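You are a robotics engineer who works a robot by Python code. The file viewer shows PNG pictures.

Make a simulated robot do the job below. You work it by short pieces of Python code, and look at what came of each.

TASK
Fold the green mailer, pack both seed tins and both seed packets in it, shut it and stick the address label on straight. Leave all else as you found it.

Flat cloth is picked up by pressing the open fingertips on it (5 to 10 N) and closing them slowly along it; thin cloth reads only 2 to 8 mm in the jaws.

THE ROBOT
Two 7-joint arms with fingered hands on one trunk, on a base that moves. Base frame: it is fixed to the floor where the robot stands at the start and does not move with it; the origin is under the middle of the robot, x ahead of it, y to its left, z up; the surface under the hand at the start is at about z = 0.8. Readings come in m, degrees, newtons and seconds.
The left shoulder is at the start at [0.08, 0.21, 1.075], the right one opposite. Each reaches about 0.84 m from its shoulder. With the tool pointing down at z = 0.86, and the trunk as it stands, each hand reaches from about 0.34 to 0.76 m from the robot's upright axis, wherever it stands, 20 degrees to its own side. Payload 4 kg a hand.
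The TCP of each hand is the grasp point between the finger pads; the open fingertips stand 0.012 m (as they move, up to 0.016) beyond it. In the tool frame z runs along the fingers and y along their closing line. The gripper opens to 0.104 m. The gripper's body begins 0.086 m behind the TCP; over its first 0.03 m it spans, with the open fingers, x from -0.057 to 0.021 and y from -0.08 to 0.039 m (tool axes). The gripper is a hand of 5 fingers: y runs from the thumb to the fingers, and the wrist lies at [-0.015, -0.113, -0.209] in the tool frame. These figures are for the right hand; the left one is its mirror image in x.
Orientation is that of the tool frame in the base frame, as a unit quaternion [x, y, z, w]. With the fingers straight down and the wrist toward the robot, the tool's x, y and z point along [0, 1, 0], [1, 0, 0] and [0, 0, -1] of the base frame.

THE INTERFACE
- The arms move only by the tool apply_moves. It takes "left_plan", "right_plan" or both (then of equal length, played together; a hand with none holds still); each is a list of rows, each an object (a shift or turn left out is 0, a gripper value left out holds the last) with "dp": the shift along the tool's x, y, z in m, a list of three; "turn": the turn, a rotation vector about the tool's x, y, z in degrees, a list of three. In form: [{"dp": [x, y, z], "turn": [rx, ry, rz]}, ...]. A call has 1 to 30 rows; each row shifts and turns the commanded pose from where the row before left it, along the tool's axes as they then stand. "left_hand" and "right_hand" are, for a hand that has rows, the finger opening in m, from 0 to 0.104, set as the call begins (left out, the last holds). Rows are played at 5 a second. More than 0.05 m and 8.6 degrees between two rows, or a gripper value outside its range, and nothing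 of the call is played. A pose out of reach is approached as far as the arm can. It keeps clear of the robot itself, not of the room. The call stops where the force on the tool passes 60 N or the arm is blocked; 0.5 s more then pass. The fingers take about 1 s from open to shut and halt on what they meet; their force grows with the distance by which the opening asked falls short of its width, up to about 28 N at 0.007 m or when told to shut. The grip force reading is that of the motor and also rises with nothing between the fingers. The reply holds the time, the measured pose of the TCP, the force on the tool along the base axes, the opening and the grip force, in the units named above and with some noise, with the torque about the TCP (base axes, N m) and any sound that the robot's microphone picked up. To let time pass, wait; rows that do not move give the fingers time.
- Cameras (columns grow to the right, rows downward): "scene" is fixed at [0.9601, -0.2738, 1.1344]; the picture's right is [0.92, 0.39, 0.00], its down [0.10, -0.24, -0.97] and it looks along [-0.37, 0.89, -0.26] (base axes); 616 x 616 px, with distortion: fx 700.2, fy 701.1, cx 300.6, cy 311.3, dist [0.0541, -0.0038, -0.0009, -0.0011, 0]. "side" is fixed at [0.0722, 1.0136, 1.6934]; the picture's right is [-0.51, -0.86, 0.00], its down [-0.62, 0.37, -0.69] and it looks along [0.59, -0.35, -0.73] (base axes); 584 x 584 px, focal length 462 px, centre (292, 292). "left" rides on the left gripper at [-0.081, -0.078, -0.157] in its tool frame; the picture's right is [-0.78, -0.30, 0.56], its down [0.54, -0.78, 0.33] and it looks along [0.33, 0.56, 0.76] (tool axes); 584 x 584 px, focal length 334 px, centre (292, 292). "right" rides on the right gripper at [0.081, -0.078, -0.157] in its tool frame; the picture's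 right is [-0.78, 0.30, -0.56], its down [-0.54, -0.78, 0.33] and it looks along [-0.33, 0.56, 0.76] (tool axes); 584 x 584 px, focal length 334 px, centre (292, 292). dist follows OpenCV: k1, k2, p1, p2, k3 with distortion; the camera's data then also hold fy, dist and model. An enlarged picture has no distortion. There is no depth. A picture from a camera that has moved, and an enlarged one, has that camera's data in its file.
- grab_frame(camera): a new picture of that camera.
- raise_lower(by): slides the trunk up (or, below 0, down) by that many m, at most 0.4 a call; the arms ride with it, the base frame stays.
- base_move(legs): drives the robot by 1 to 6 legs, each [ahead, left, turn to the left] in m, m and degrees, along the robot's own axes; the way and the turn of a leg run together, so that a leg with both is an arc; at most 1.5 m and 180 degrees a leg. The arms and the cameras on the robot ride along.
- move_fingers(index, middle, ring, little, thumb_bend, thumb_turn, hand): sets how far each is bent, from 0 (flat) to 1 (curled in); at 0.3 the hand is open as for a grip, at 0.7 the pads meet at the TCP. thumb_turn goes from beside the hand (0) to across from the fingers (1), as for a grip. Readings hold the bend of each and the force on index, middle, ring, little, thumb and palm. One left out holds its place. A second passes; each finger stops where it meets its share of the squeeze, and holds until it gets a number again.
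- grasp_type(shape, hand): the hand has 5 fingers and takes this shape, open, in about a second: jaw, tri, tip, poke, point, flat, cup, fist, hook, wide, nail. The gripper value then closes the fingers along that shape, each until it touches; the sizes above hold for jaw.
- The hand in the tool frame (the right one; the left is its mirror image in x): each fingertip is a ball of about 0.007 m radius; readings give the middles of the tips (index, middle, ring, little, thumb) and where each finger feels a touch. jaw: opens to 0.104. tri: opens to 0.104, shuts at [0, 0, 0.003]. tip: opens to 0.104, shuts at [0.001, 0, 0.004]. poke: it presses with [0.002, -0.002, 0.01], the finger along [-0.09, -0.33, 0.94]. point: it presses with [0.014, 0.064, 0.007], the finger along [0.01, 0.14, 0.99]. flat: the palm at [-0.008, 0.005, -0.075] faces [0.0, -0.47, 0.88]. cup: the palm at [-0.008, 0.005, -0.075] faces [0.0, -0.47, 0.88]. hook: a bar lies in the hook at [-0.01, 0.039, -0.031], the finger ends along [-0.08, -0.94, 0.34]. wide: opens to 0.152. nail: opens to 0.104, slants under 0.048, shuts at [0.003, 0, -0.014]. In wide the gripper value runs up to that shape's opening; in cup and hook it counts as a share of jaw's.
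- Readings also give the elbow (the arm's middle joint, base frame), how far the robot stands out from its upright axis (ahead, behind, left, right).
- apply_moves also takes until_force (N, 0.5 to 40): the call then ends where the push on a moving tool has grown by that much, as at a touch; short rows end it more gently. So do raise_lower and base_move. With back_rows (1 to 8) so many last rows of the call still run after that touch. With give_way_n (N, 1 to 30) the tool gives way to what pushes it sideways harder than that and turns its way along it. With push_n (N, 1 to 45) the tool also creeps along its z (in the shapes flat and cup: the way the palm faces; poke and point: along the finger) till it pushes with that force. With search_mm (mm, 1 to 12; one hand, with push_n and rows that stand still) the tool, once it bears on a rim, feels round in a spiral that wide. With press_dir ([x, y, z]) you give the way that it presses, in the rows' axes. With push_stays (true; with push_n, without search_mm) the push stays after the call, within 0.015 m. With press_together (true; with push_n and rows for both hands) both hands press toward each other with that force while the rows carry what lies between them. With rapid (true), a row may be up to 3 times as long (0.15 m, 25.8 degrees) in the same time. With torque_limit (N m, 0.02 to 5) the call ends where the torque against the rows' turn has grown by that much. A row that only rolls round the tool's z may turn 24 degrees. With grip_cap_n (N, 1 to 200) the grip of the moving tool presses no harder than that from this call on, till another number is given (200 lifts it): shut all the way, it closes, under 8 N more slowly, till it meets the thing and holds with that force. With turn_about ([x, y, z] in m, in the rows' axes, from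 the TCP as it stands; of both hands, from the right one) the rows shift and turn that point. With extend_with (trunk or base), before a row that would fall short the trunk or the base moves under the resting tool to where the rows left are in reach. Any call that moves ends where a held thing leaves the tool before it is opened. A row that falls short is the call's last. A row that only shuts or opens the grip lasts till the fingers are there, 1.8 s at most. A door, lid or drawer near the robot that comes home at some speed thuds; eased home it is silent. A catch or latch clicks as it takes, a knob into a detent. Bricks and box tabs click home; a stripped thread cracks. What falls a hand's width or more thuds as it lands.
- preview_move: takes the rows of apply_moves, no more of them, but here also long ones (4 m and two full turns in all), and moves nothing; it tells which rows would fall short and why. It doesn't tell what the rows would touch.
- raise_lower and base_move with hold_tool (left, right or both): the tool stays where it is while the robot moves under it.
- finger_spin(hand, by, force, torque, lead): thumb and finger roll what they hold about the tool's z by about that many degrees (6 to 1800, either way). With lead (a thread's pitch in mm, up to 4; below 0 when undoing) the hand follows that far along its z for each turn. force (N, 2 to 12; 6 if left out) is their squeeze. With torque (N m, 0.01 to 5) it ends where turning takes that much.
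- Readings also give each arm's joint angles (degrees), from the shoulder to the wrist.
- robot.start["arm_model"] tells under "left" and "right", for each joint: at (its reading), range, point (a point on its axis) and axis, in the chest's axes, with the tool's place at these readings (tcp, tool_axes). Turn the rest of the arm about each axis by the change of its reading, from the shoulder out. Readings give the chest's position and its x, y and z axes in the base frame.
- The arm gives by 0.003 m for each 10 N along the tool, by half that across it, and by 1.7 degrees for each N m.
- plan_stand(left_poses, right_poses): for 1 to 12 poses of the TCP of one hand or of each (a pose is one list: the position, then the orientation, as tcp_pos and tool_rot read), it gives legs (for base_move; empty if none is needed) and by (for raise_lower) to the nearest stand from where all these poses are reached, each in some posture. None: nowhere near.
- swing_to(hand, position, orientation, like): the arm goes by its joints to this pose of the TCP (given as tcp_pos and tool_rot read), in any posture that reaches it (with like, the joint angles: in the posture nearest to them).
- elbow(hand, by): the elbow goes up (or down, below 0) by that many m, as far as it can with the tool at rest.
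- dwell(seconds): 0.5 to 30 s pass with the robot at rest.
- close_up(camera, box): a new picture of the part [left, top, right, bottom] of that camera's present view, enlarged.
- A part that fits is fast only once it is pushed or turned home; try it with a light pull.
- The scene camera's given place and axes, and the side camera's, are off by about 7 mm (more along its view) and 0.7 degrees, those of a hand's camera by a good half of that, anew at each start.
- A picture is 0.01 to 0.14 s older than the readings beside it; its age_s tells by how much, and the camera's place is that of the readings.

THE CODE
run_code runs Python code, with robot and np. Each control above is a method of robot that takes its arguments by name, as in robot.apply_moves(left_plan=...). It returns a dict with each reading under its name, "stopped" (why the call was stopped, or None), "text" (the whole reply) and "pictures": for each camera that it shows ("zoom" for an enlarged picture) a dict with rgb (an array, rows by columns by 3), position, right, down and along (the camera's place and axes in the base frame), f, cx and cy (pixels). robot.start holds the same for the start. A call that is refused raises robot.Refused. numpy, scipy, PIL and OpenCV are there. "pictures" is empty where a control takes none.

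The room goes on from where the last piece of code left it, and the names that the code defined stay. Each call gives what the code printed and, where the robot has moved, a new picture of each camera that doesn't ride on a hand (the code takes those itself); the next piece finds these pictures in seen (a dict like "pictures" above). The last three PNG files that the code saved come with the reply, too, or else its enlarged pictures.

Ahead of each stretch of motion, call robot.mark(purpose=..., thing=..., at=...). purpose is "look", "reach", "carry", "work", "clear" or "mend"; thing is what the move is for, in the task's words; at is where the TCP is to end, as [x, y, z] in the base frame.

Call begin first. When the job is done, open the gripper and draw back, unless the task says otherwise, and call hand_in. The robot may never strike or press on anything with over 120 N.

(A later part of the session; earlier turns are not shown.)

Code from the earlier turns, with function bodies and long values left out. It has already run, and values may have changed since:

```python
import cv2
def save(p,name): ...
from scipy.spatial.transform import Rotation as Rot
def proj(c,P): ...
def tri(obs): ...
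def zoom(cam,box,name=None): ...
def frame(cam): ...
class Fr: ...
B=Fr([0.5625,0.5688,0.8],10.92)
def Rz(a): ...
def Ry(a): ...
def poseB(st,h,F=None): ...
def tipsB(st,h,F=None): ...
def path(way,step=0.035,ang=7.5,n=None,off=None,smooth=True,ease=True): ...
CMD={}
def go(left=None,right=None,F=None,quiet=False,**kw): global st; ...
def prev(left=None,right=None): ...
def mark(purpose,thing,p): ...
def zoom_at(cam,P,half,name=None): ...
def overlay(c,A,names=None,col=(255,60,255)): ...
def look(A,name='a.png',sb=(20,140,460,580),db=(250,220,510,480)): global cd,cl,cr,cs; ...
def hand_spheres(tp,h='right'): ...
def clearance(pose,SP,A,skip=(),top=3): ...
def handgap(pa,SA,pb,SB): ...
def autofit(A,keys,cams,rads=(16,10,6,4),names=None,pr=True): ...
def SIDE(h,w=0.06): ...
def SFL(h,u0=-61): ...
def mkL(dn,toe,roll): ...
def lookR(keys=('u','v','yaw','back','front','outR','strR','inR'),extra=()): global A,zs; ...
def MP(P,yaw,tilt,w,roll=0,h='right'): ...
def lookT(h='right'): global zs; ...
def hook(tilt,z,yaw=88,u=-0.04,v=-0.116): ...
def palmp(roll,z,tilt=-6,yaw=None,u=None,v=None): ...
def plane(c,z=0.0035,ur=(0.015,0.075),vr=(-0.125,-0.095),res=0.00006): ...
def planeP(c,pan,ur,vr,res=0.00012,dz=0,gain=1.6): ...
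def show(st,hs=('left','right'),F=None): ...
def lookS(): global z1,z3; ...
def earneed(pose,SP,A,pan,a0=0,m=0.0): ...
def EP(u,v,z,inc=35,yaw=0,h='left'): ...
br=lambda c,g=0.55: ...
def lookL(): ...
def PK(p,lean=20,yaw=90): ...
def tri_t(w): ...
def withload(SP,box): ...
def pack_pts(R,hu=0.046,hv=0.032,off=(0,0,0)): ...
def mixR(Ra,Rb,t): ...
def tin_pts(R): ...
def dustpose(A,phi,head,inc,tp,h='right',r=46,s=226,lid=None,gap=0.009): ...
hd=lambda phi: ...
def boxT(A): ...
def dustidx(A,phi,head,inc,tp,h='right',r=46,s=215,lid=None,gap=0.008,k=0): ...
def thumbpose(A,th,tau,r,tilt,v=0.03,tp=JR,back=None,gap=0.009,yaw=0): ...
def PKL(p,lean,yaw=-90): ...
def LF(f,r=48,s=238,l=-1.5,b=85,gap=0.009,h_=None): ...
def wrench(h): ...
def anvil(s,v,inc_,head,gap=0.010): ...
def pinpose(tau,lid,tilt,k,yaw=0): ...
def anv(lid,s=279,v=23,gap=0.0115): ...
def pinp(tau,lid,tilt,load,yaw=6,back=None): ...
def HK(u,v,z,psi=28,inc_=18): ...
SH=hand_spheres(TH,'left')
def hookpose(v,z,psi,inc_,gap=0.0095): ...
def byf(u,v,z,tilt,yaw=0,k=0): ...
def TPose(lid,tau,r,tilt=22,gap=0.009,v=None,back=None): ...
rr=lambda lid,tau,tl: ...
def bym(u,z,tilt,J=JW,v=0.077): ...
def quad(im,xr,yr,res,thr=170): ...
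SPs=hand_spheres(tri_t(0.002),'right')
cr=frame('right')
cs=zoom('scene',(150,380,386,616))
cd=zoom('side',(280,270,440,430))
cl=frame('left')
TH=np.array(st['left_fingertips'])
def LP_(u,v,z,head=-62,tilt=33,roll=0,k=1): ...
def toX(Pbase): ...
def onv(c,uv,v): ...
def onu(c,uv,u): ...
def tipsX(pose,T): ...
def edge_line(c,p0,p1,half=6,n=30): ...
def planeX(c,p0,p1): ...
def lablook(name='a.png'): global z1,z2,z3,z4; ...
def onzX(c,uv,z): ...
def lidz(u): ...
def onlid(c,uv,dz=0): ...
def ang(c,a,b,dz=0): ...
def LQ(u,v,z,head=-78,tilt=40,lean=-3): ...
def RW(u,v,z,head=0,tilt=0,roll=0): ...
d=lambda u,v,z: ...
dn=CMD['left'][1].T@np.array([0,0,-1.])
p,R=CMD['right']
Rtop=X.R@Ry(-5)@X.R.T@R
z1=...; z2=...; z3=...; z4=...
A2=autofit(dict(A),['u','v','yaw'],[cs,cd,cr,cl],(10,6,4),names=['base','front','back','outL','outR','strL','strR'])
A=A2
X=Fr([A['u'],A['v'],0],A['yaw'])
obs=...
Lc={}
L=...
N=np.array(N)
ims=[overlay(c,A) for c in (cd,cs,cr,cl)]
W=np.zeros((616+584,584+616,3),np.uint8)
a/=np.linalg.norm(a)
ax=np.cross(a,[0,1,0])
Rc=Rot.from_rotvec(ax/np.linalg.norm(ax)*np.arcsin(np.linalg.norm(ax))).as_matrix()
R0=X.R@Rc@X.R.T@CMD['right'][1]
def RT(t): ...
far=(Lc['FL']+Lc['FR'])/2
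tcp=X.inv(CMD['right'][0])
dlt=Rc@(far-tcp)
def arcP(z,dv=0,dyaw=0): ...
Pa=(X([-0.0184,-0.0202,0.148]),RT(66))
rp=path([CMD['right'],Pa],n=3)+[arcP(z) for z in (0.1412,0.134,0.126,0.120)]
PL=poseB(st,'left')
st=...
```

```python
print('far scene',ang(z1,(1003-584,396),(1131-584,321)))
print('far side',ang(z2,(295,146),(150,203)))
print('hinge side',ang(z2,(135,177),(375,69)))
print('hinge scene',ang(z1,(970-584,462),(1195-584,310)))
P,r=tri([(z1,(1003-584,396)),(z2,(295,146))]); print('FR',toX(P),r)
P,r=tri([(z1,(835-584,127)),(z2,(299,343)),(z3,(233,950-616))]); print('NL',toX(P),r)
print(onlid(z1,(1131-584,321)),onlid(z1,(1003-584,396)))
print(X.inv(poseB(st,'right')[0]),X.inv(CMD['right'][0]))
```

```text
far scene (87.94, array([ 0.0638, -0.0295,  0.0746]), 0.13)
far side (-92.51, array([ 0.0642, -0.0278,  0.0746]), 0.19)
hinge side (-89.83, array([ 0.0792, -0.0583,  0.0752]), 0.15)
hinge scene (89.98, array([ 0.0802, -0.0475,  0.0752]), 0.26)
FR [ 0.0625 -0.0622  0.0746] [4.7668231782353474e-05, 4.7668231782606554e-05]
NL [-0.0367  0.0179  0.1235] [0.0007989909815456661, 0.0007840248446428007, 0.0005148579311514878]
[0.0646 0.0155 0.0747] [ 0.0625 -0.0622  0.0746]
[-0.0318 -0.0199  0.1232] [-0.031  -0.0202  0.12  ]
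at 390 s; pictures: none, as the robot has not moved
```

```python
rp=[arcP(0.118,-0.002,1.2),arcP(0.116,-0.0042,2.4),arcP(0.114,-0.0042,2.4)]
mark('mend','address label',rp[-1][0]); st=go(right=rp)
lablook()
```

```text
t 391.0 stopped None
  right p [-0.0624 -0.0621  0.1159] z [ 0.87 -0.19 -0.45] y [ 0.41 -0.21  0.88] F [-0.5  0.1 -0.1] w 0.0001 ff [1.9, 1.4, 0.0, 0.0, 3.7, 0.1] 
     q [17.6, 32.1, -94.1, 91.3, -67.9, -93.4, 97.0] elb [-0.357 -0.305  0.099]
  >> ['left_still pressing with: 5']
at 391 s; pictures: scene, side, a.png
```

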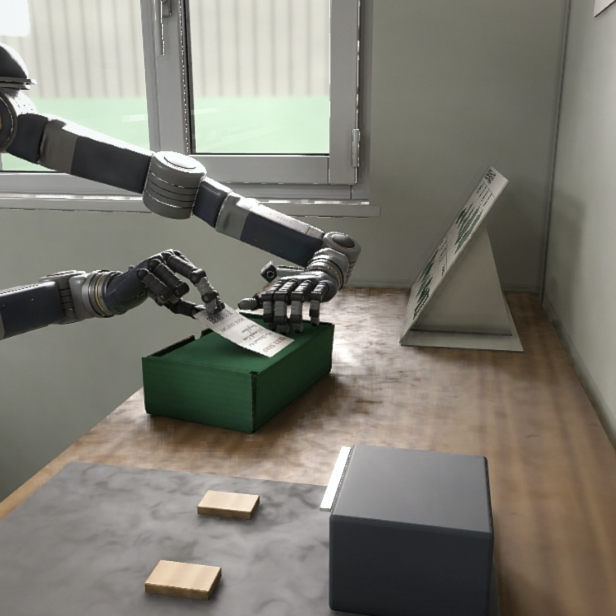

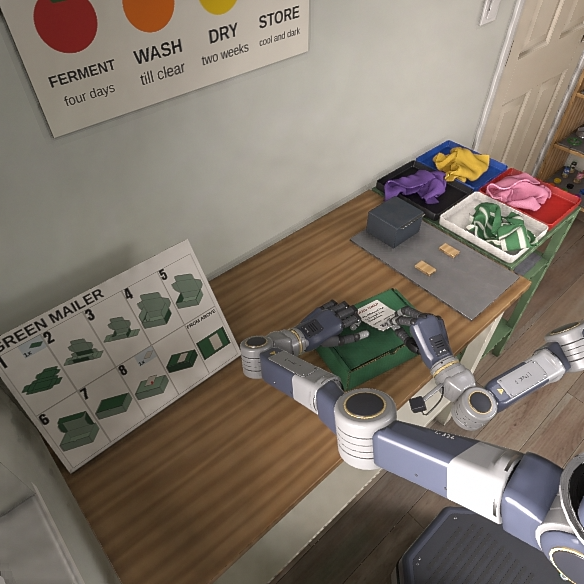

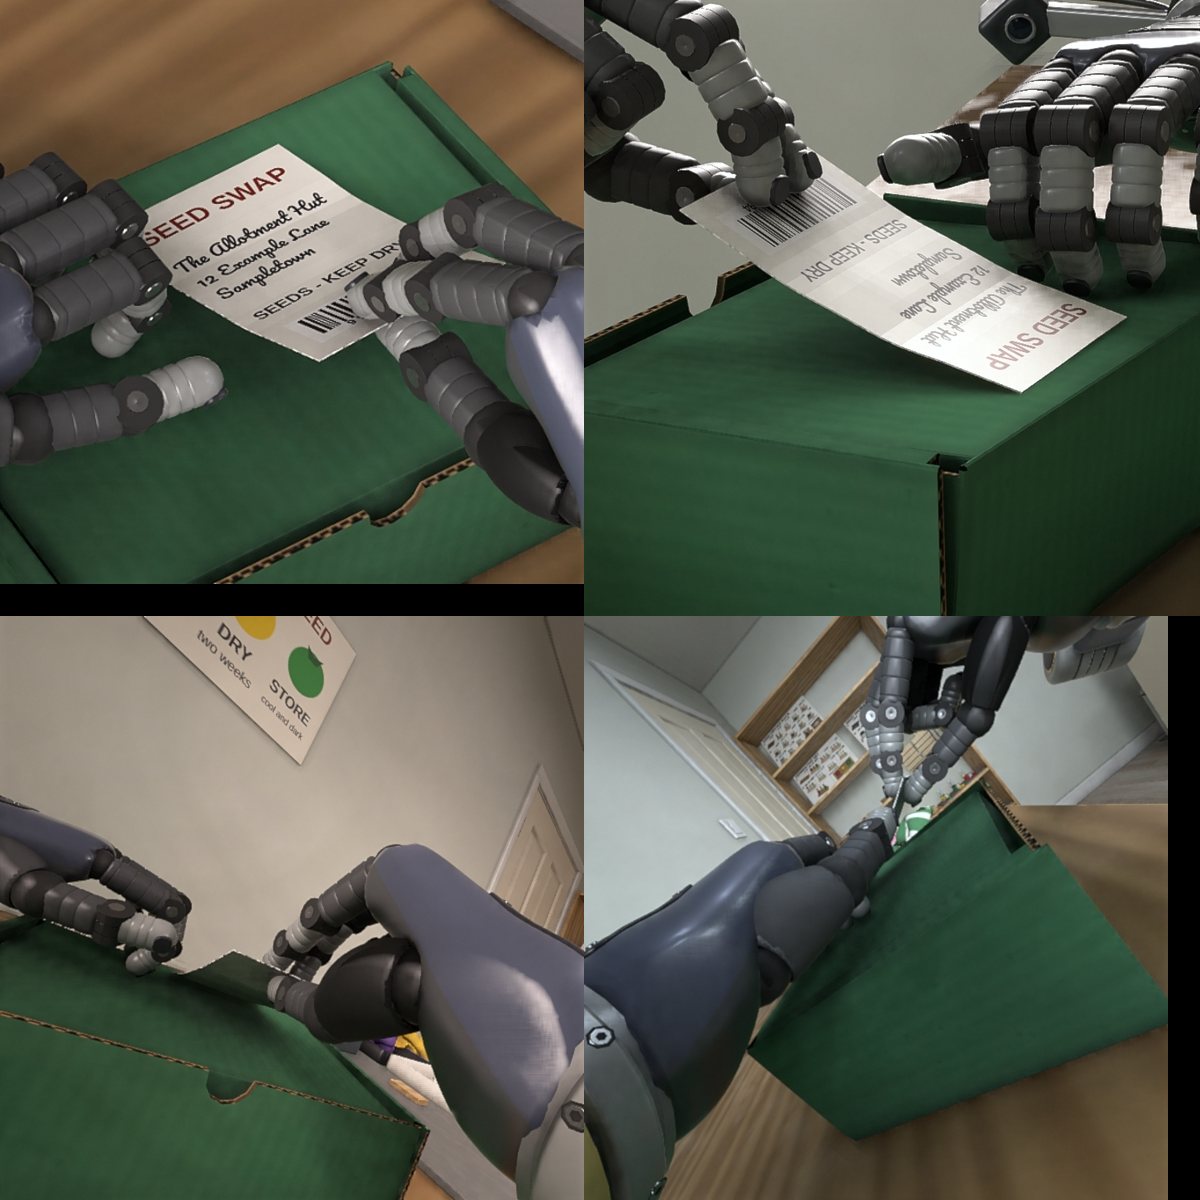

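```python
print('far scene',ang(z1,(1021-584,392),(1126-584,316)))
print('far side',ang(z2,(279,144),(150,207)))
P,r=tri([(z1,(1021-584,392)),(z2,(279,144))]); print('FR',toX(P),r)
P,r=tri([(z2,(317,362)),(z3,(235,950-616))]); print('NL',toX(P),r)
print(onlid(z1,(1126-584,316)),onlid(z1,(1021-584,392)))
print(X.inv(poseB(st,'right')[0]),X.inv(CMD['right'][0]))
```

```text
far scene (93.22, array([ 0.0634, -0.0122,  0.0746]), 0.16)
far side (-87.73, array([ 0.0647, -0.0284,  0.0747]), 0.24)
FR [ 0.0658 -0.0577  0.0748] [6.027006773494442e-05, 6.027006773486182e-05]
NL [-0.0422  0.0131  0.1165] [9.651332843633393e-05, 9.651332843654658e-05]
[0.0609 0.0199 0.0745] [ 0.0655 -0.0574  0.0747]
[-0.0344 -0.0259  0.1159] [-0.0335 -0.0244  0.114 ]
at 391 s; pictures: none, as the robot has not moved
```

```python
rp=[arcP(0.112,-0.003,1.7),arcP(0.110,-0.0015,1.1),arcP(0.108,-0.0015,1.1)]
mark('mend','address label',rp[-1][0]); st=go(right=rp)
lablook()
def auto_far():
    out=[]
    for c in (z1,z2):
        best=None
        for u0 in np.arange(0.055,0.070,0.001):
          for yaw in np.arange(-5,5.1,0.5):
            vs=np.linspace(-0.052,0.004,25); us=u0-np.tan(np.radians(yaw))*(vs+0.022)
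            def smp(du):
                P=np.array([X([u+du,v,lidz(u)]) for u,v in zip(us,vs)]); uv=proj(c,np.array([B(p) for p in P])).astype(np.float32)
                return cv2.remap(c['rgb'][...,0].astype(np.float32),uv[None,:,0]-.5,uv[None,:,1]-.5,cv2.INTER_LINEAR)[0]
            s=(smp(-0.0006)-smp(0.0006)).mean()
            if best is None or s>best[0]: best=(s,u0,yaw,proj(c,B(X([us[0],vs[0],lidz(us[0])]))),proj(c,B(X([us[-1],vs[-1],lidz(us[-1])]))))
        out.append(ang(c,best[3],best[4]))
    return out
print(auto_far()); print(X.inv(poseB(st,'right')[0]),X.inv(CMD['right'][0]))
```

```text
t 391.9 stopped None
  right p [-0.0641 -0.0581  0.1103] z [ 0.86 -0.2  -0.46] y [ 0.42 -0.23  0.88] F [0.4 0.  0.4] w 0.0001 ff [1.9, 1.5, 0.0, 0.0, 3.6, 0.0] 
     q [14.7, 31.7, -91.9, 89.6, -67.4, -94.9, 97.1] elb [-0.353 -0.301  0.099]
  >> ['left_still pressing with: 5']
[(92.3, array([ 0.0636, -0.022 ,  0.0746]), 0.11), (-88.73, array([ 0.0641, -0.0223,  0.0746]), 0.19)]
[-0.0369 -0.0224  0.1103] [-0.0356 -0.0217  0.108 ]
at 392 s; pictures: scene, side, a.png
```

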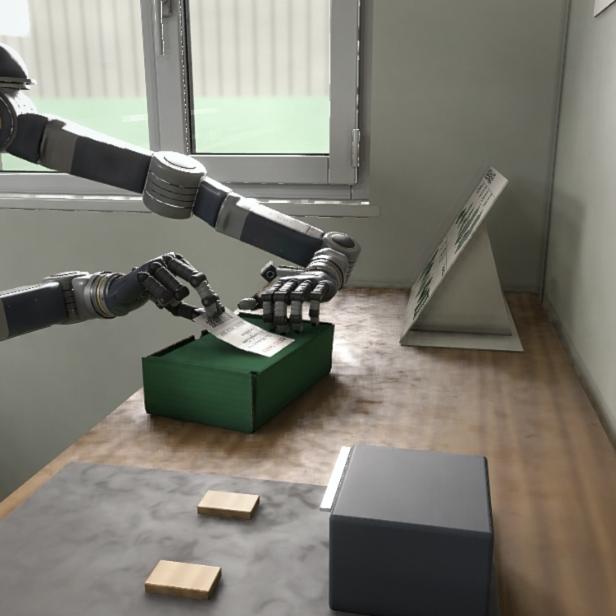

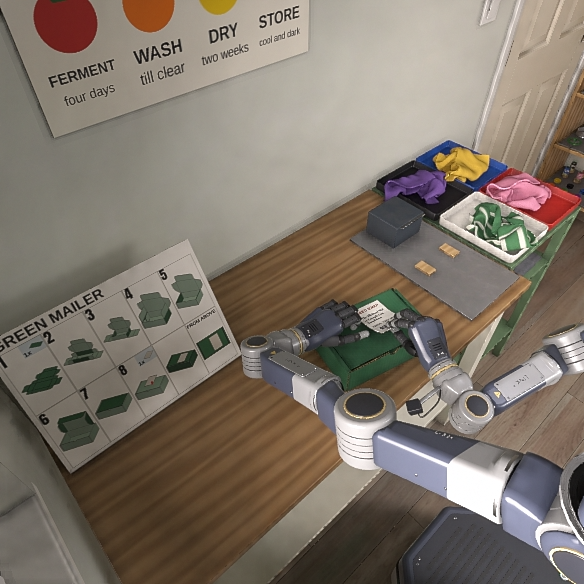

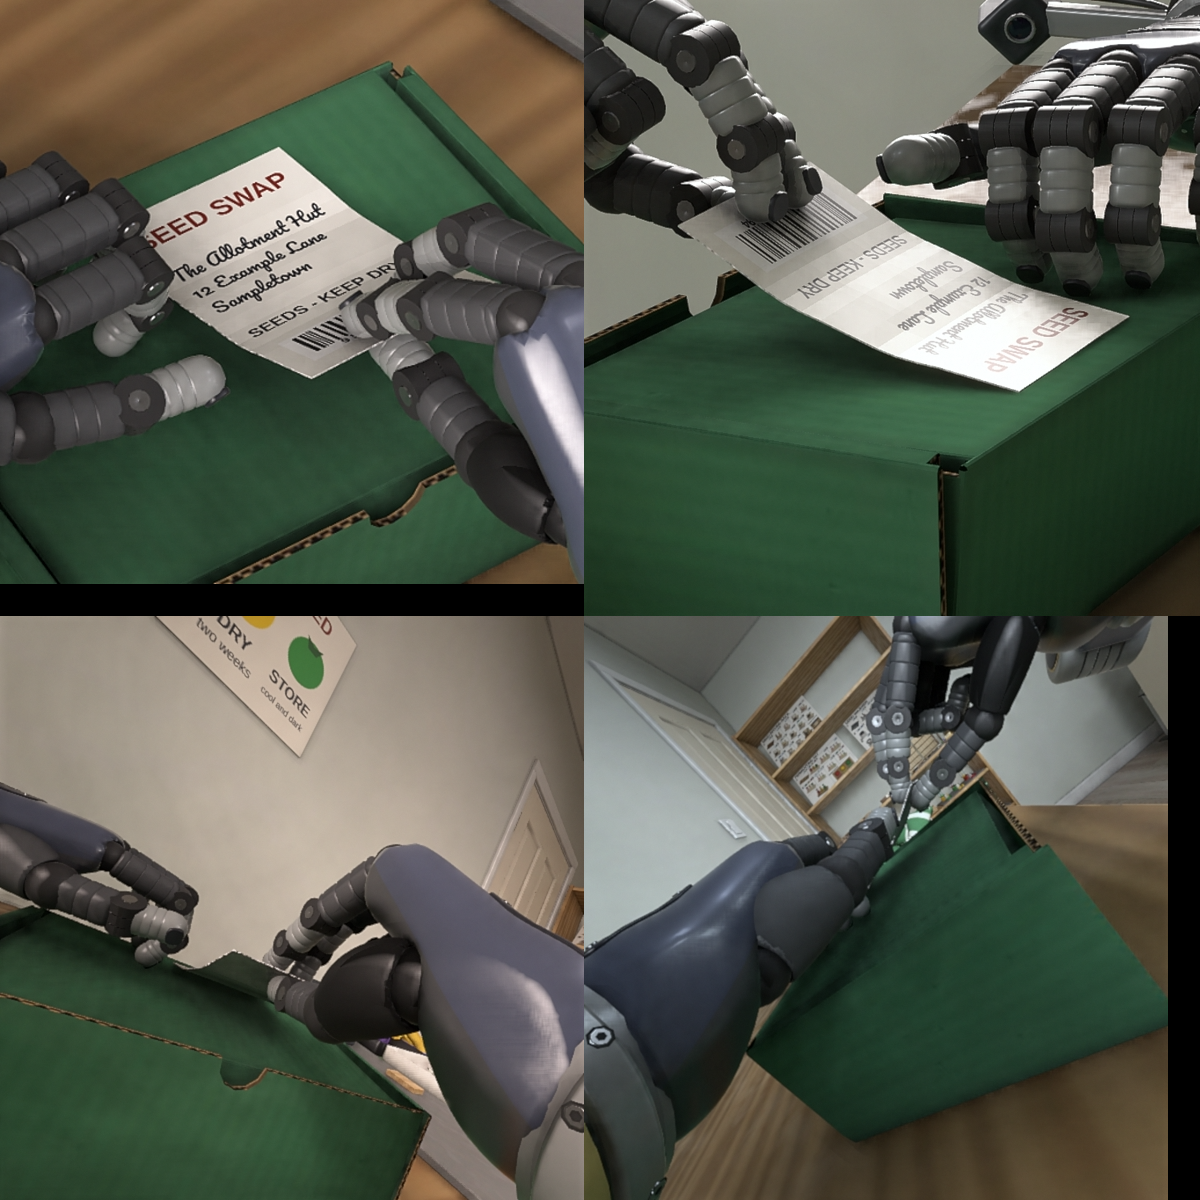

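```python
rp=[arcP(0.107,0.0002,0.6),arcP(0.105,0.0016,0.2),arcP(0.101,0.0016,0.2),arcP(0.097,0.0016,0.2),arcP(0.0945,0.0016,0.2),arcP(0.0935,0.0016,0.2)]
rp+=[rp[-1]]*4
CMD['left']=poseB(st,'left')
Lh=LQ(0.041,-0.003,0.0885,head=-85,lean=-5.5)
lp=[CMD['left']]*2+path([CMD['left'],LQ(0.042,0.037,0.091,head=-85,lean=-4.8),LQ(0.042,0.018,0.095,head=-85,lean=-5.2),Lh],n=8)
for (P,Q) in zip(rp,lp): print(np.round(X.inv(P[0]),3),tipsX(Q,TH)[[0,4]].tolist(),handgap(Q,SH,P,SPs),clearance(P,SPs,A,top=1))
if prev(left=lp,right=rp):
    mark('mend','address label',rp[-1][0]); st=go(left=lp,right=rp)
    lablook(); print(auto_far()); print(X.inv(poseB(st,'right')[0]),X.inv(CMD['right'][0])); print(np.round([X.inv(t) for t in tipsB(st,'left')],4))
```

```text
[-0.036 -0.02   0.107] [[0.018, 0.043, 0.081], [-0.026, 0.045, 0.107]] tip4/tip0 43 ['thumb-front 17']
[-0.037 -0.019  0.105] [[0.018, 0.043, 0.081], [-0.026, 0.045, 0.107]] tip4/tip0 41 ['thumb-front 15']
[-0.038 -0.019  0.101] [[0.021, 0.044, 0.086], [-0.023, 0.046, 0.112]] tip4/tip0 43 ['thumb-front 12']
[-0.038 -0.019  0.097] [[0.024, 0.044, 0.091], [-0.02, 0.046, 0.117]] tip4/dist0 44 ['thumb-front 8']
[-0.039 -0.019  0.094] [[0.024, 0.039, 0.093], [-0.02, 0.041, 0.119]] tip4/dist0 40 ['thumb-front 6']
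[-0.039 -0.019  0.094] [[0.024, 0.029, 0.094], [-0.02, 0.031, 0.12]] tip4/dist0 32 ['thumb-front 5']
[-0.039 -0.019  0.094] [[0.024, 0.021, 0.094], [-0.02, 0.024, 0.12]] tip4/dist0 25 ['thumb-front 5']
[-0.039 -0.019  0.094] [[0.024, 0.014, 0.093], [-0.021, 0.016, 0.119]] tip4/dist0 18 ['thumb-front 5']
[-0.039 -0.019  0.094] [[0.023, 0.007, 0.09], [-0.021, 0.009, 0.116]] tip4/dist0 12 ['thumb-front 5']
[-0.039 -0.019  0.094] [[0.023, 0.004, 0.088], [-0.021, 0.006, 0.114]] tip4/dist0 8 ['thumb-front 5']
left hand would fall short: row 4 (row 4: joint 4 at its end (1 is at the shoulder); short by 0.007 m and 0.0 degrees; another posture of the arm reaches the last pose; with extend_with the robot looks for a place from which the rows are in reach)
at 392 s; pictures: scene, side
```

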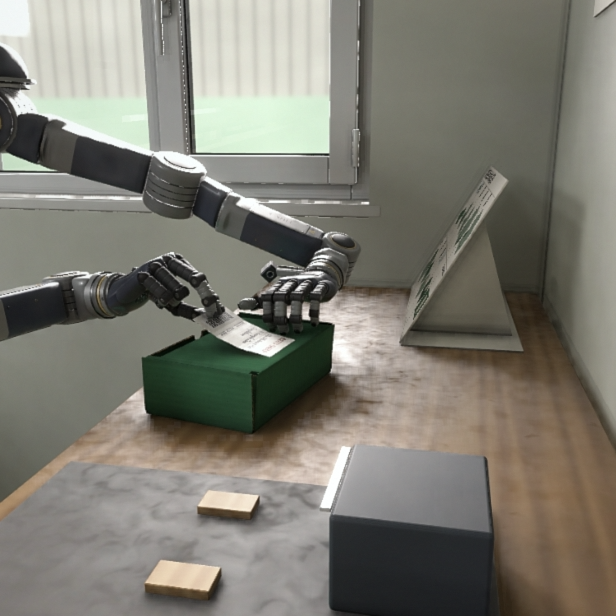

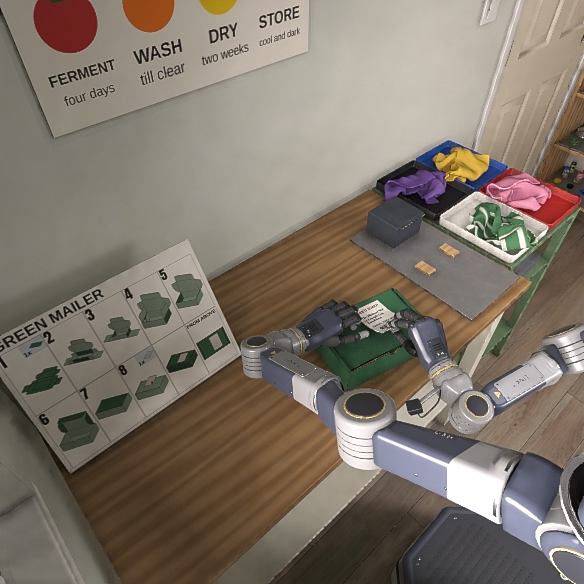

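```python
Lh=LQ(0.040,-0.003,0.0885,head=-84,lean=-5.5)
lp=[CMD['left']]*2+path([CMD['left'],LQ(0.036,0.036,0.089,head=-84,lean=-4.8),LQ(0.037,0.018,0.095,head=-84,lean=-5.2),Lh],n=8)
for (P,Q) in zip(rp,lp): print(np.round(X.inv(P[0]),3),tipsX(Q,TH)[[0,4]].tolist(),handgap(Q,SH,P,SPs))
if prev(left=lp,right=rp):
    mark('mend','address label',rp[-1][0]); st=go(left=lp,right=rp)
    lablook(); print(auto_far()); print(X.inv(poseB(st,'right')[0]),X.inv(CMD['right'][0])); print(np.round([X.inv(t) for t in tipsB(st,'left')],4))
```

```text
[-0.036 -0.02   0.107] [[0.018, 0.043, 0.081], [-0.026, 0.045, 0.107]] tip4/tip0 43
[-0.037 -0.019  0.105] [[0.018, 0.043, 0.081], [-0.026, 0.045, 0.107]] tip4/tip0 41
[-0.038 -0.019  0.101] [[0.018, 0.043, 0.086], [-0.026, 0.044, 0.112]] tip4/dist0 41
[-0.038 -0.019  0.097] [[0.018, 0.041, 0.09], [-0.026, 0.043, 0.116]] tip4/dist0 40
[-0.039 -0.019  0.094] [[0.018, 0.035, 0.093], [-0.026, 0.036, 0.119]] tip4/dist0 34
[-0.039 -0.019  0.094] [[0.019, 0.027, 0.095], [-0.026, 0.028, 0.121]] tip4/dist0 27
[-0.039 -0.019  0.094] [[0.019, 0.02, 0.094], [-0.025, 0.021, 0.12]] tip4/dist0 21
[-0.039 -0.019  0.094] [[0.02, 0.013, 0.093], [-0.024, 0.014, 0.119]] tip4/dist0 15
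[-0.039 -0.019  0.094] [[0.021, 0.007, 0.09], [-0.023, 0.008, 0.116]] tip4/dist0 10
[-0.039 -0.019  0.094] [[0.022, 0.004, 0.088], [-0.023, 0.005, 0.114]] tip4/dist0 7
every row is in reach
t 394.3 stopped None
  left p [ 0.0113 -0.033   0.0526] z [-0.   -0.65 -0.76] y [-0.15 -0.75  0.65] F [-0.8 -0.5  0.2] w 0.04 ff [0.0, 0.0, 0.0, 0.0, 0.0, 0.1] 
     q [9.7, 70.6, -102.1, 17.7, -5.2, 82.7, 63.1] elb [-0.227  0.248  0.256]
  right p [-0.0661 -0.054   0.0971] z [ 0.85 -0.21 -0.49] y [ 0.44 -0.24  0.87] F [-0.   0.4 -0.4] w 0.0001 ff [2.4, 1.9, 0.0, 0.1, 4.0, 0.0] 
     q [12.8, 30.8, -90.7, 87.7, -67.0, -95.5, 98.1] elb [-0.355 -0.295  0.094]
[(90.06, array([ 0.063 , -0.0181,  0.0746]), 0.23), (-86.51, array([ 0.0619, -0.0278,  0.0746]), 1.51)]
[-0.0399 -0.0188  0.0971] [-0.0391 -0.0186  0.0935]
[[ 0.0215  0.0035  0.0849]
 [ 0.041  -0.0028  0.0849]
 [ 0.0572  0.0078  0.0875]
 [ 0.073   0.0266  0.0929]
 [-0.0229  0.005   0.1105]]
at 394 s; pictures: scene, side, a.png
```

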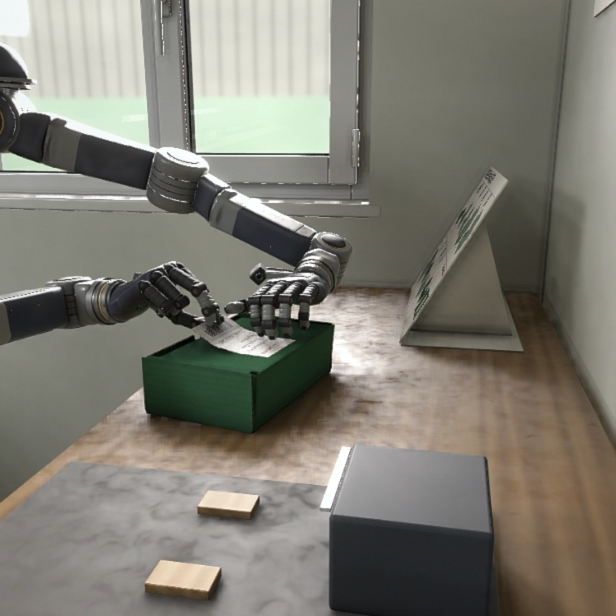

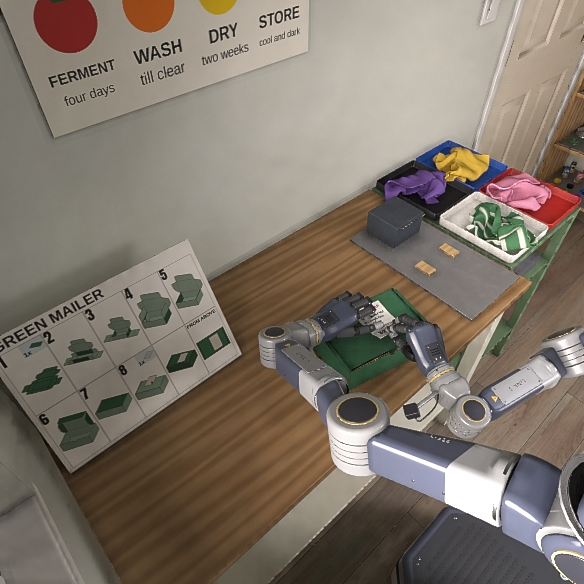

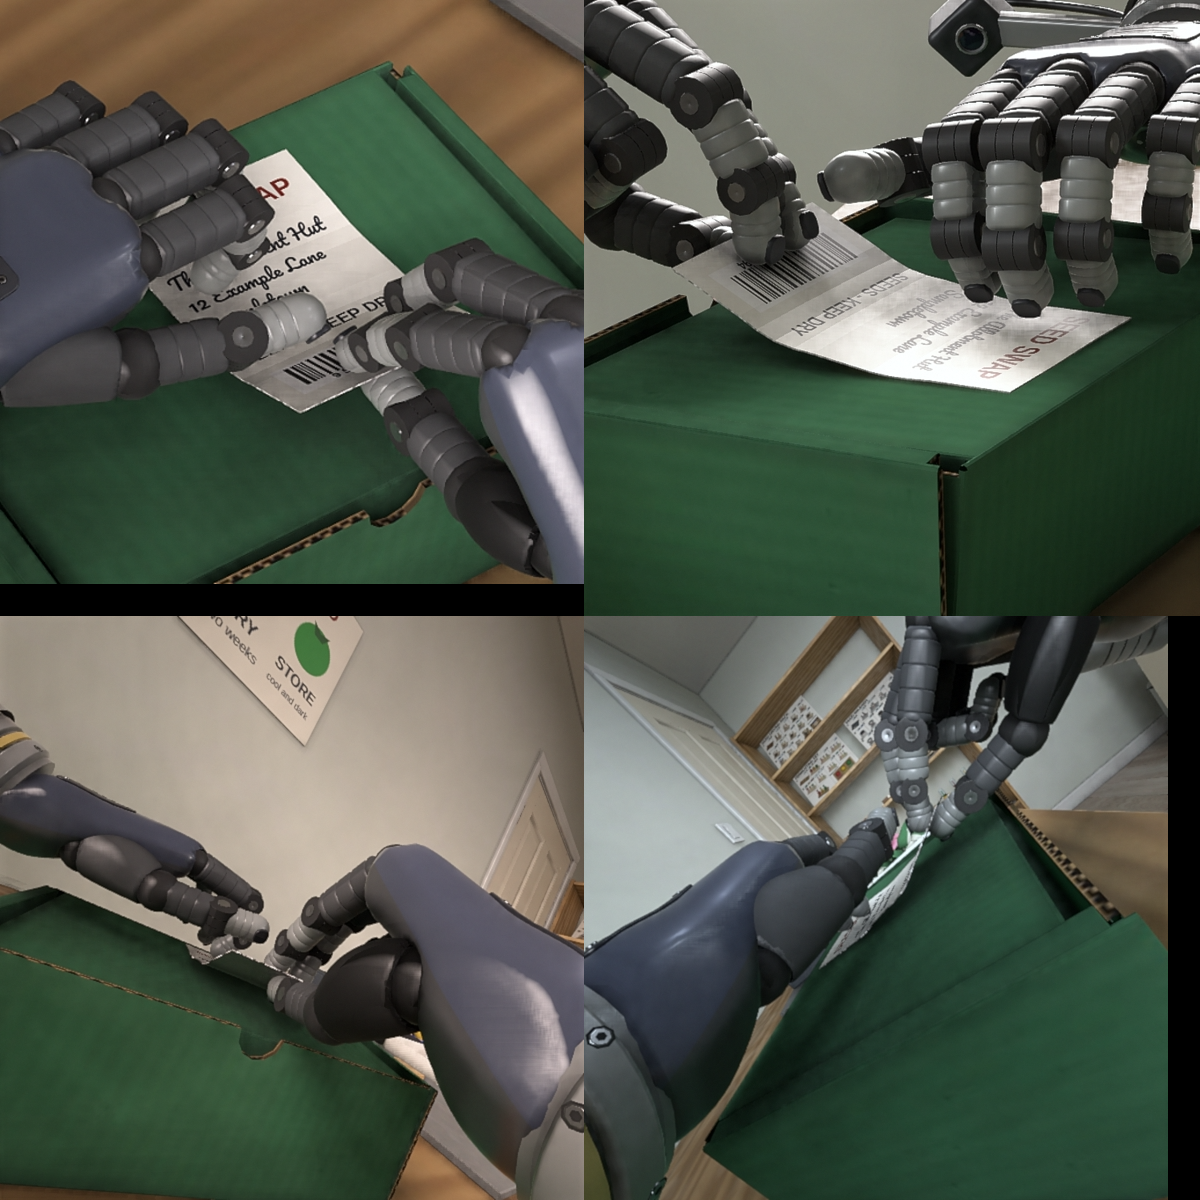

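```python
p,R=CMD['left']
lp=[(p+d(0,0,-0.002),R),(p+d(0,0,-0.004),R)]+[(p+d(0,0,-0.004),R)]*4
dn=R.T@np.array([0,0,-1.])
mark('work','address label',lp[-1][0])
st=go(left=lp,push_n=12,press_dir=[float(x) for x in dn],push_stays=True)
print(np.round([X.inv(t) for t in tipsB(st,'left')],4))
lablook(); print(auto_far())
```

```text
t 396.0 stopped None
  left p [ 0.0117 -0.0322  0.0466] z [-0.01 -0.67 -0.74] y [-0.15 -0.73  0.66] F [ 0.6  1.4 12.2] w 0.04 ff [8.0, 5.1, 0.0, 0.0, 0.0, 0.1] 
     q [7.2, 69.1, -101.1, 12.4, -4.4, 85.8, 61.9] elb [-0.228  0.238  0.25 ]
  >> ['left_mean force: [-0.71, 0.99, 12.4]', 'left_still pressing with: 12', 'right_mean force: [1.96, 0.32, -1.59]']
[[ 0.0209  0.004   0.0805]
 [ 0.0401 -0.0012  0.0795]
 [ 0.0574  0.0093  0.0817]
 [ 0.0732  0.0281  0.0867]
 [-0.0228  0.0072  0.1047]]
[(88.62, array([ 0.0623, -0.0216,  0.0746]), 0.11), (-91.76, array([ 0.063 , -0.0235,  0.0746]), 0.9)]
at 396 s; pictures: scene, side, a.png
```

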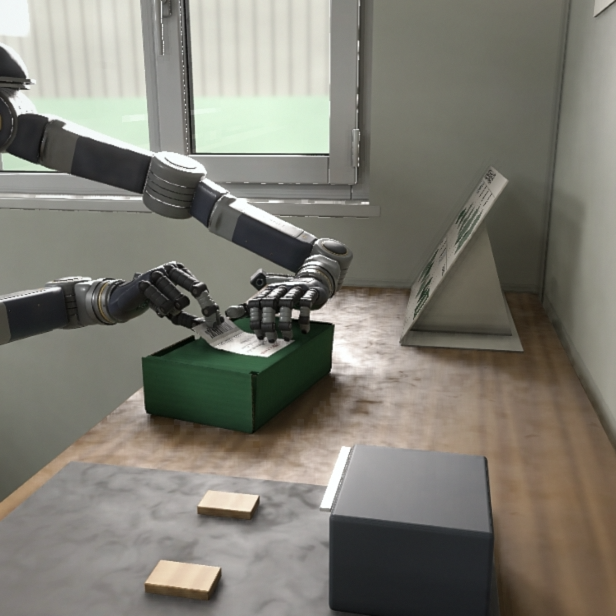

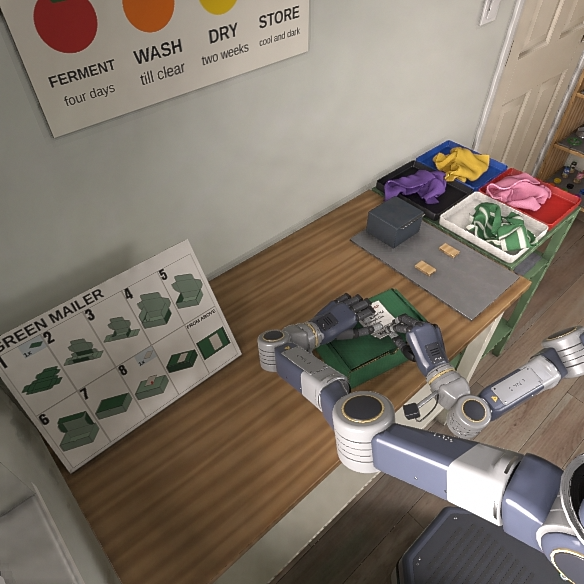

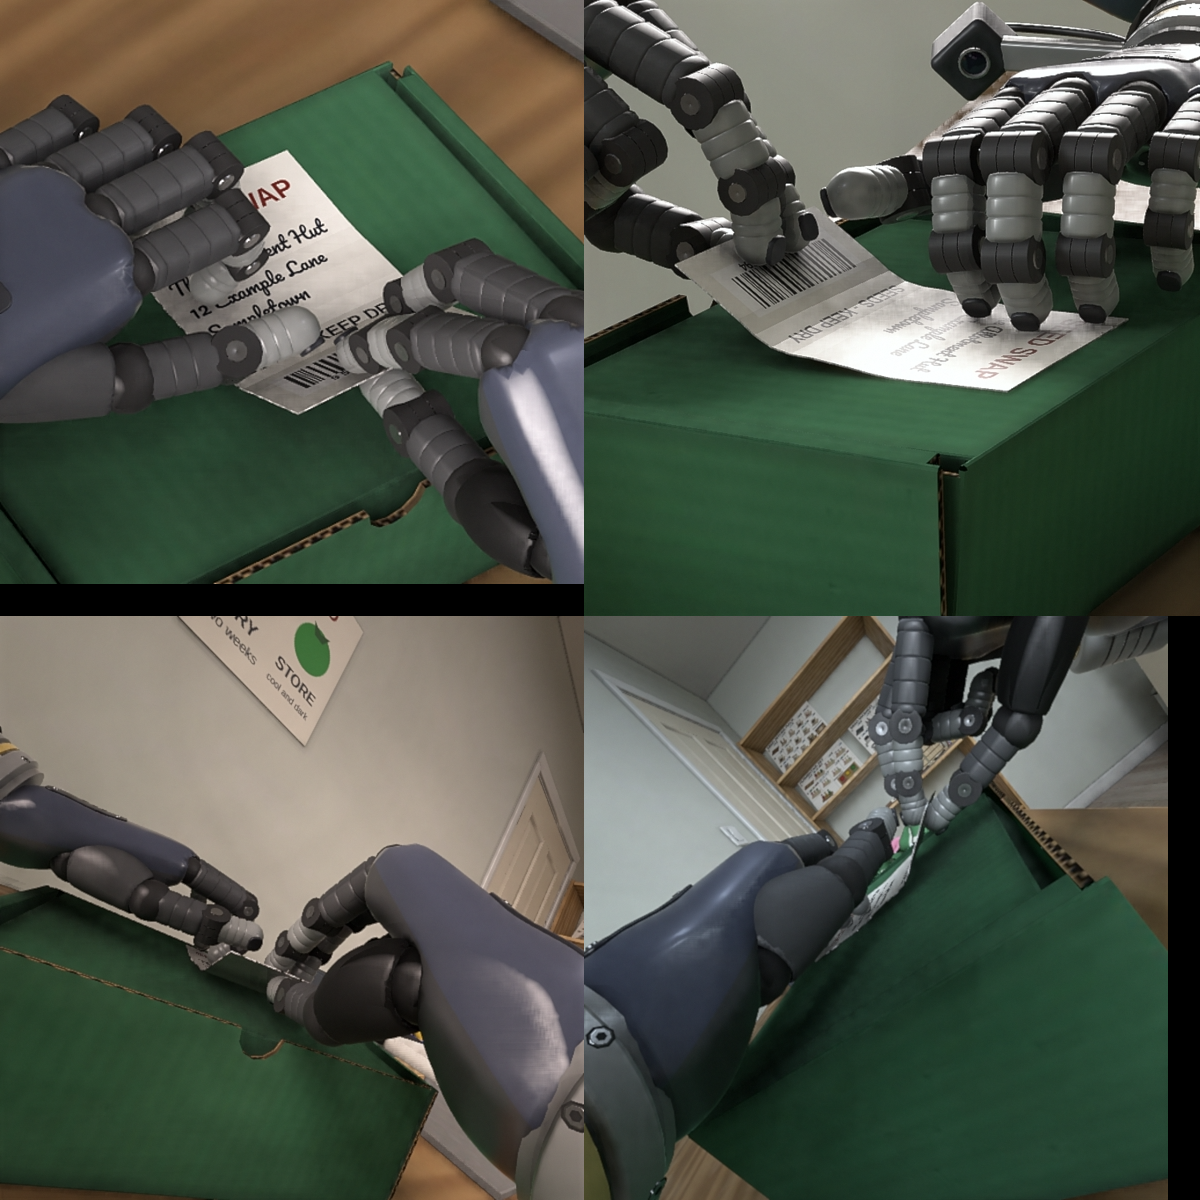

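```python
p,R=CMD['right']; PL=poseB(st,'left'); PRm=poseB(st,'right')
SP20=hand_spheres(tri_t(0.020),'right')
Pm=(PRm[0]+d(0,-0.001,0.003),PRm[1]); print(handgap(PL,SH,Pm,SP20),clearance(Pm,SP20,A,top=3))
rp=[(p+d(0,-0.0003,0.001),R),(p+d(0,-0.0007,0.002),R),(p+d(0,-0.001,0.003),R)]+[(p+d(0,-0.001,0.003),R)]*2
mark('clear','address label',rp[-1][0]); st=go(right=rp,right_hand=0.020,grip_cap_n=200)
print(np.round([X.inv(t) for t in tipsB(st,'right')],4)); print(st['left_finger forces'],st['left_contact_force'],st.get('right_touch'))
lablook(); print(auto_far())
```

```text
tip4/tip0 7 ['thumb-front 4', 'tip4-lid 6', 'thumb-tuck 9']
t 397.5 stopped None
  right p [-0.0653 -0.0557  0.0996] z [ 0.85 -0.21 -0.48] y [ 0.43 -0.24  0.87] F [ 1.  -1.9 -1.4] w 0.0244 ff [0.0, 0.1, 0.0, 0.0, 0.5, 0.0] 
     q [13.2, 30.9, -90.8, 88.0, -67.0, -95.3, 97.8] elb [-0.358 -0.293  0.095]
  >> ['left_mean force: [-1.51, -0.45, 12.85]', 'left_still pressing with: 12', 'right_mean force: [2.79, 0.13, -1.26]']
[[-0.0264 -0.0148  0.1137]
 [-0.028  -0.0316  0.1116]
 [-0.0936 -0.0435  0.1192]
 [-0.1004 -0.0533  0.1187]
 [-0.0478 -0.017   0.0788]]
[6.5, 6.5, 0.0, 0.1, 0.0, 0.0] [-0.7, 0.8, 12.7] [None, None, None, None, [0.0008, -0.0149, 0.0015]]
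[(88.4, array([ 0.0623, -0.0192,  0.0746]), 0.13), (-91.57, array([ 0.063 , -0.0224,  0.0746]), 0.69)]
at 397 s; pictures: scene, side, a.png
```

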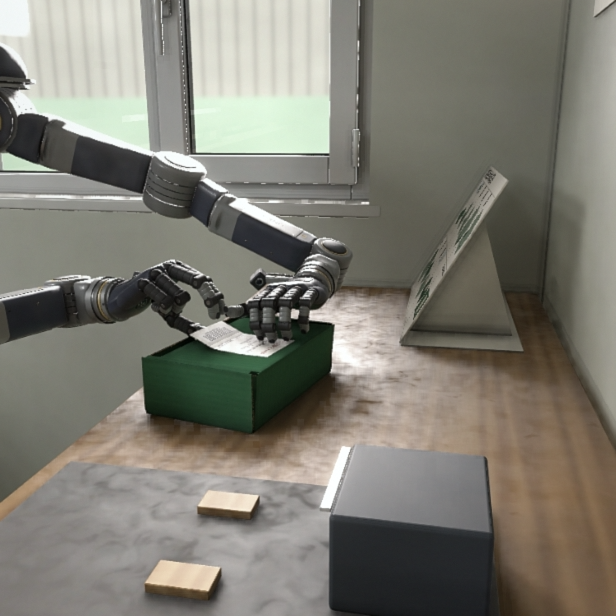

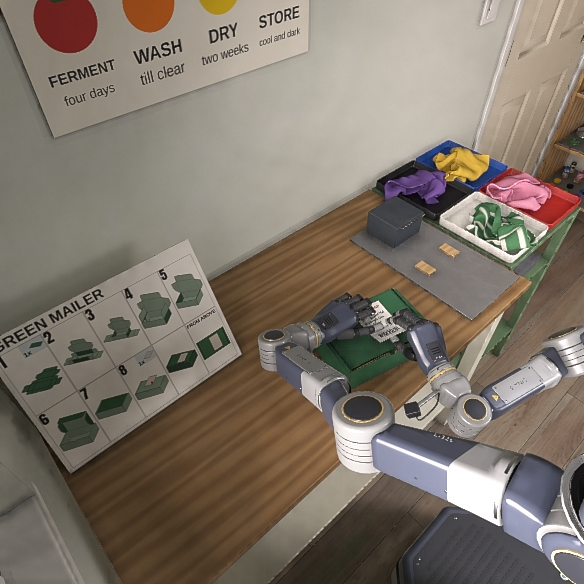

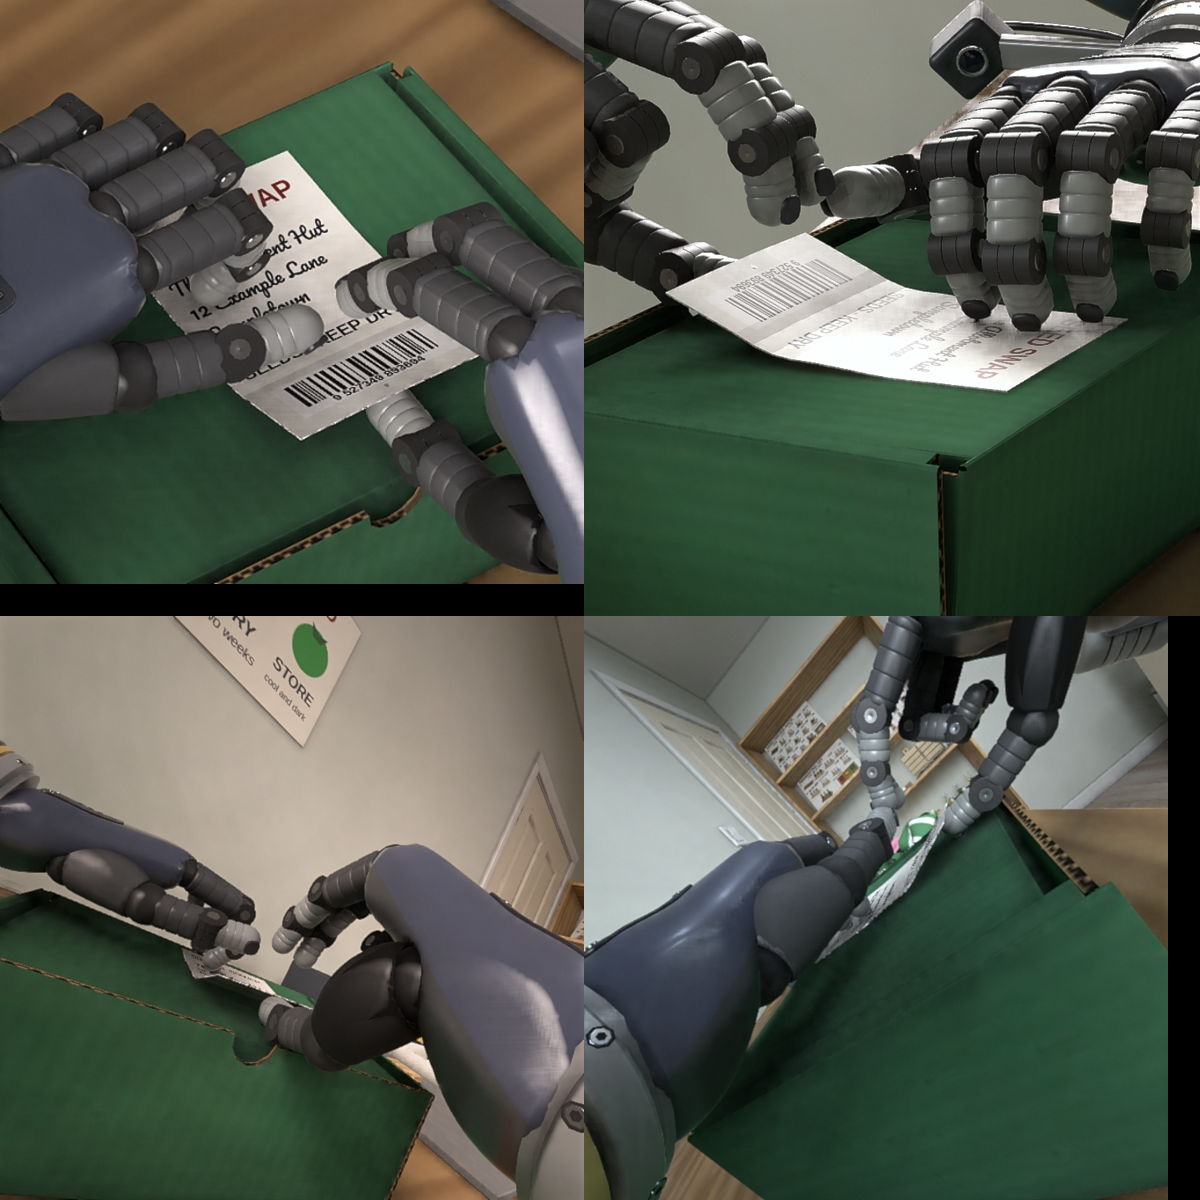

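```python
p,R=CMD['right']
rp=[(p+d(-0.0035*k,0,0.0018*k),R) for k in range(1,6)]
mark('clear','address label',rp[-1][0]); st=go(right=rp,until_force=5)
print(np.round([X.inv(t) for t in tipsB(st,'right')],4)); print(st['left_finger forces'],st['left_contact_force'],st.get('right_touch'))
lablook(); print(auto_far())
```

```text
t 398.6 stopped stopped in row 3 (right hand): the force on the tool changed by as much as was asked; the commanded pose now lies on the row's line, as far along as the tool got
  right p [-0.0689 -0.055   0.1008] z [ 0.85 -0.21 -0.48] y [ 0.43 -0.24  0.87] F [ 0.9  0.1 -0.1] w 0.0208 ff [0.0, 0.0, 0.0, 0.1, 0.0, 0.0] 
     q [13.4, 30.5, -91.0, 88.8, -67.3, -95.6, 97.3] elb [-0.361 -0.294  0.092]
  >> ['left_still pressing with: 12', "stopped in row 3 (right hand): the force on the tool changed by as much as was asked; the commanded pose now lies on the row's line, as far along as the tool got"]
[[-0.03   -0.0147  0.1149]
 [-0.0316 -0.0315  0.1128]
 [-0.0967 -0.0438  0.1194]
 [-0.1039 -0.0535  0.12  ]
 [-0.0483 -0.0186  0.0835]]
[6.2, 6.4, 0.0, 0.0, 0.0, 0.0] [0.5, -2.3, 12.0] None
[(88.51, array([ 0.0608, -0.0255,  0.0745]), 0.12), (-92.91, array([ 0.0624, -0.0248,  0.0746]), 1.01)]
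at 399 s; pictures: scene, side, a.png
```

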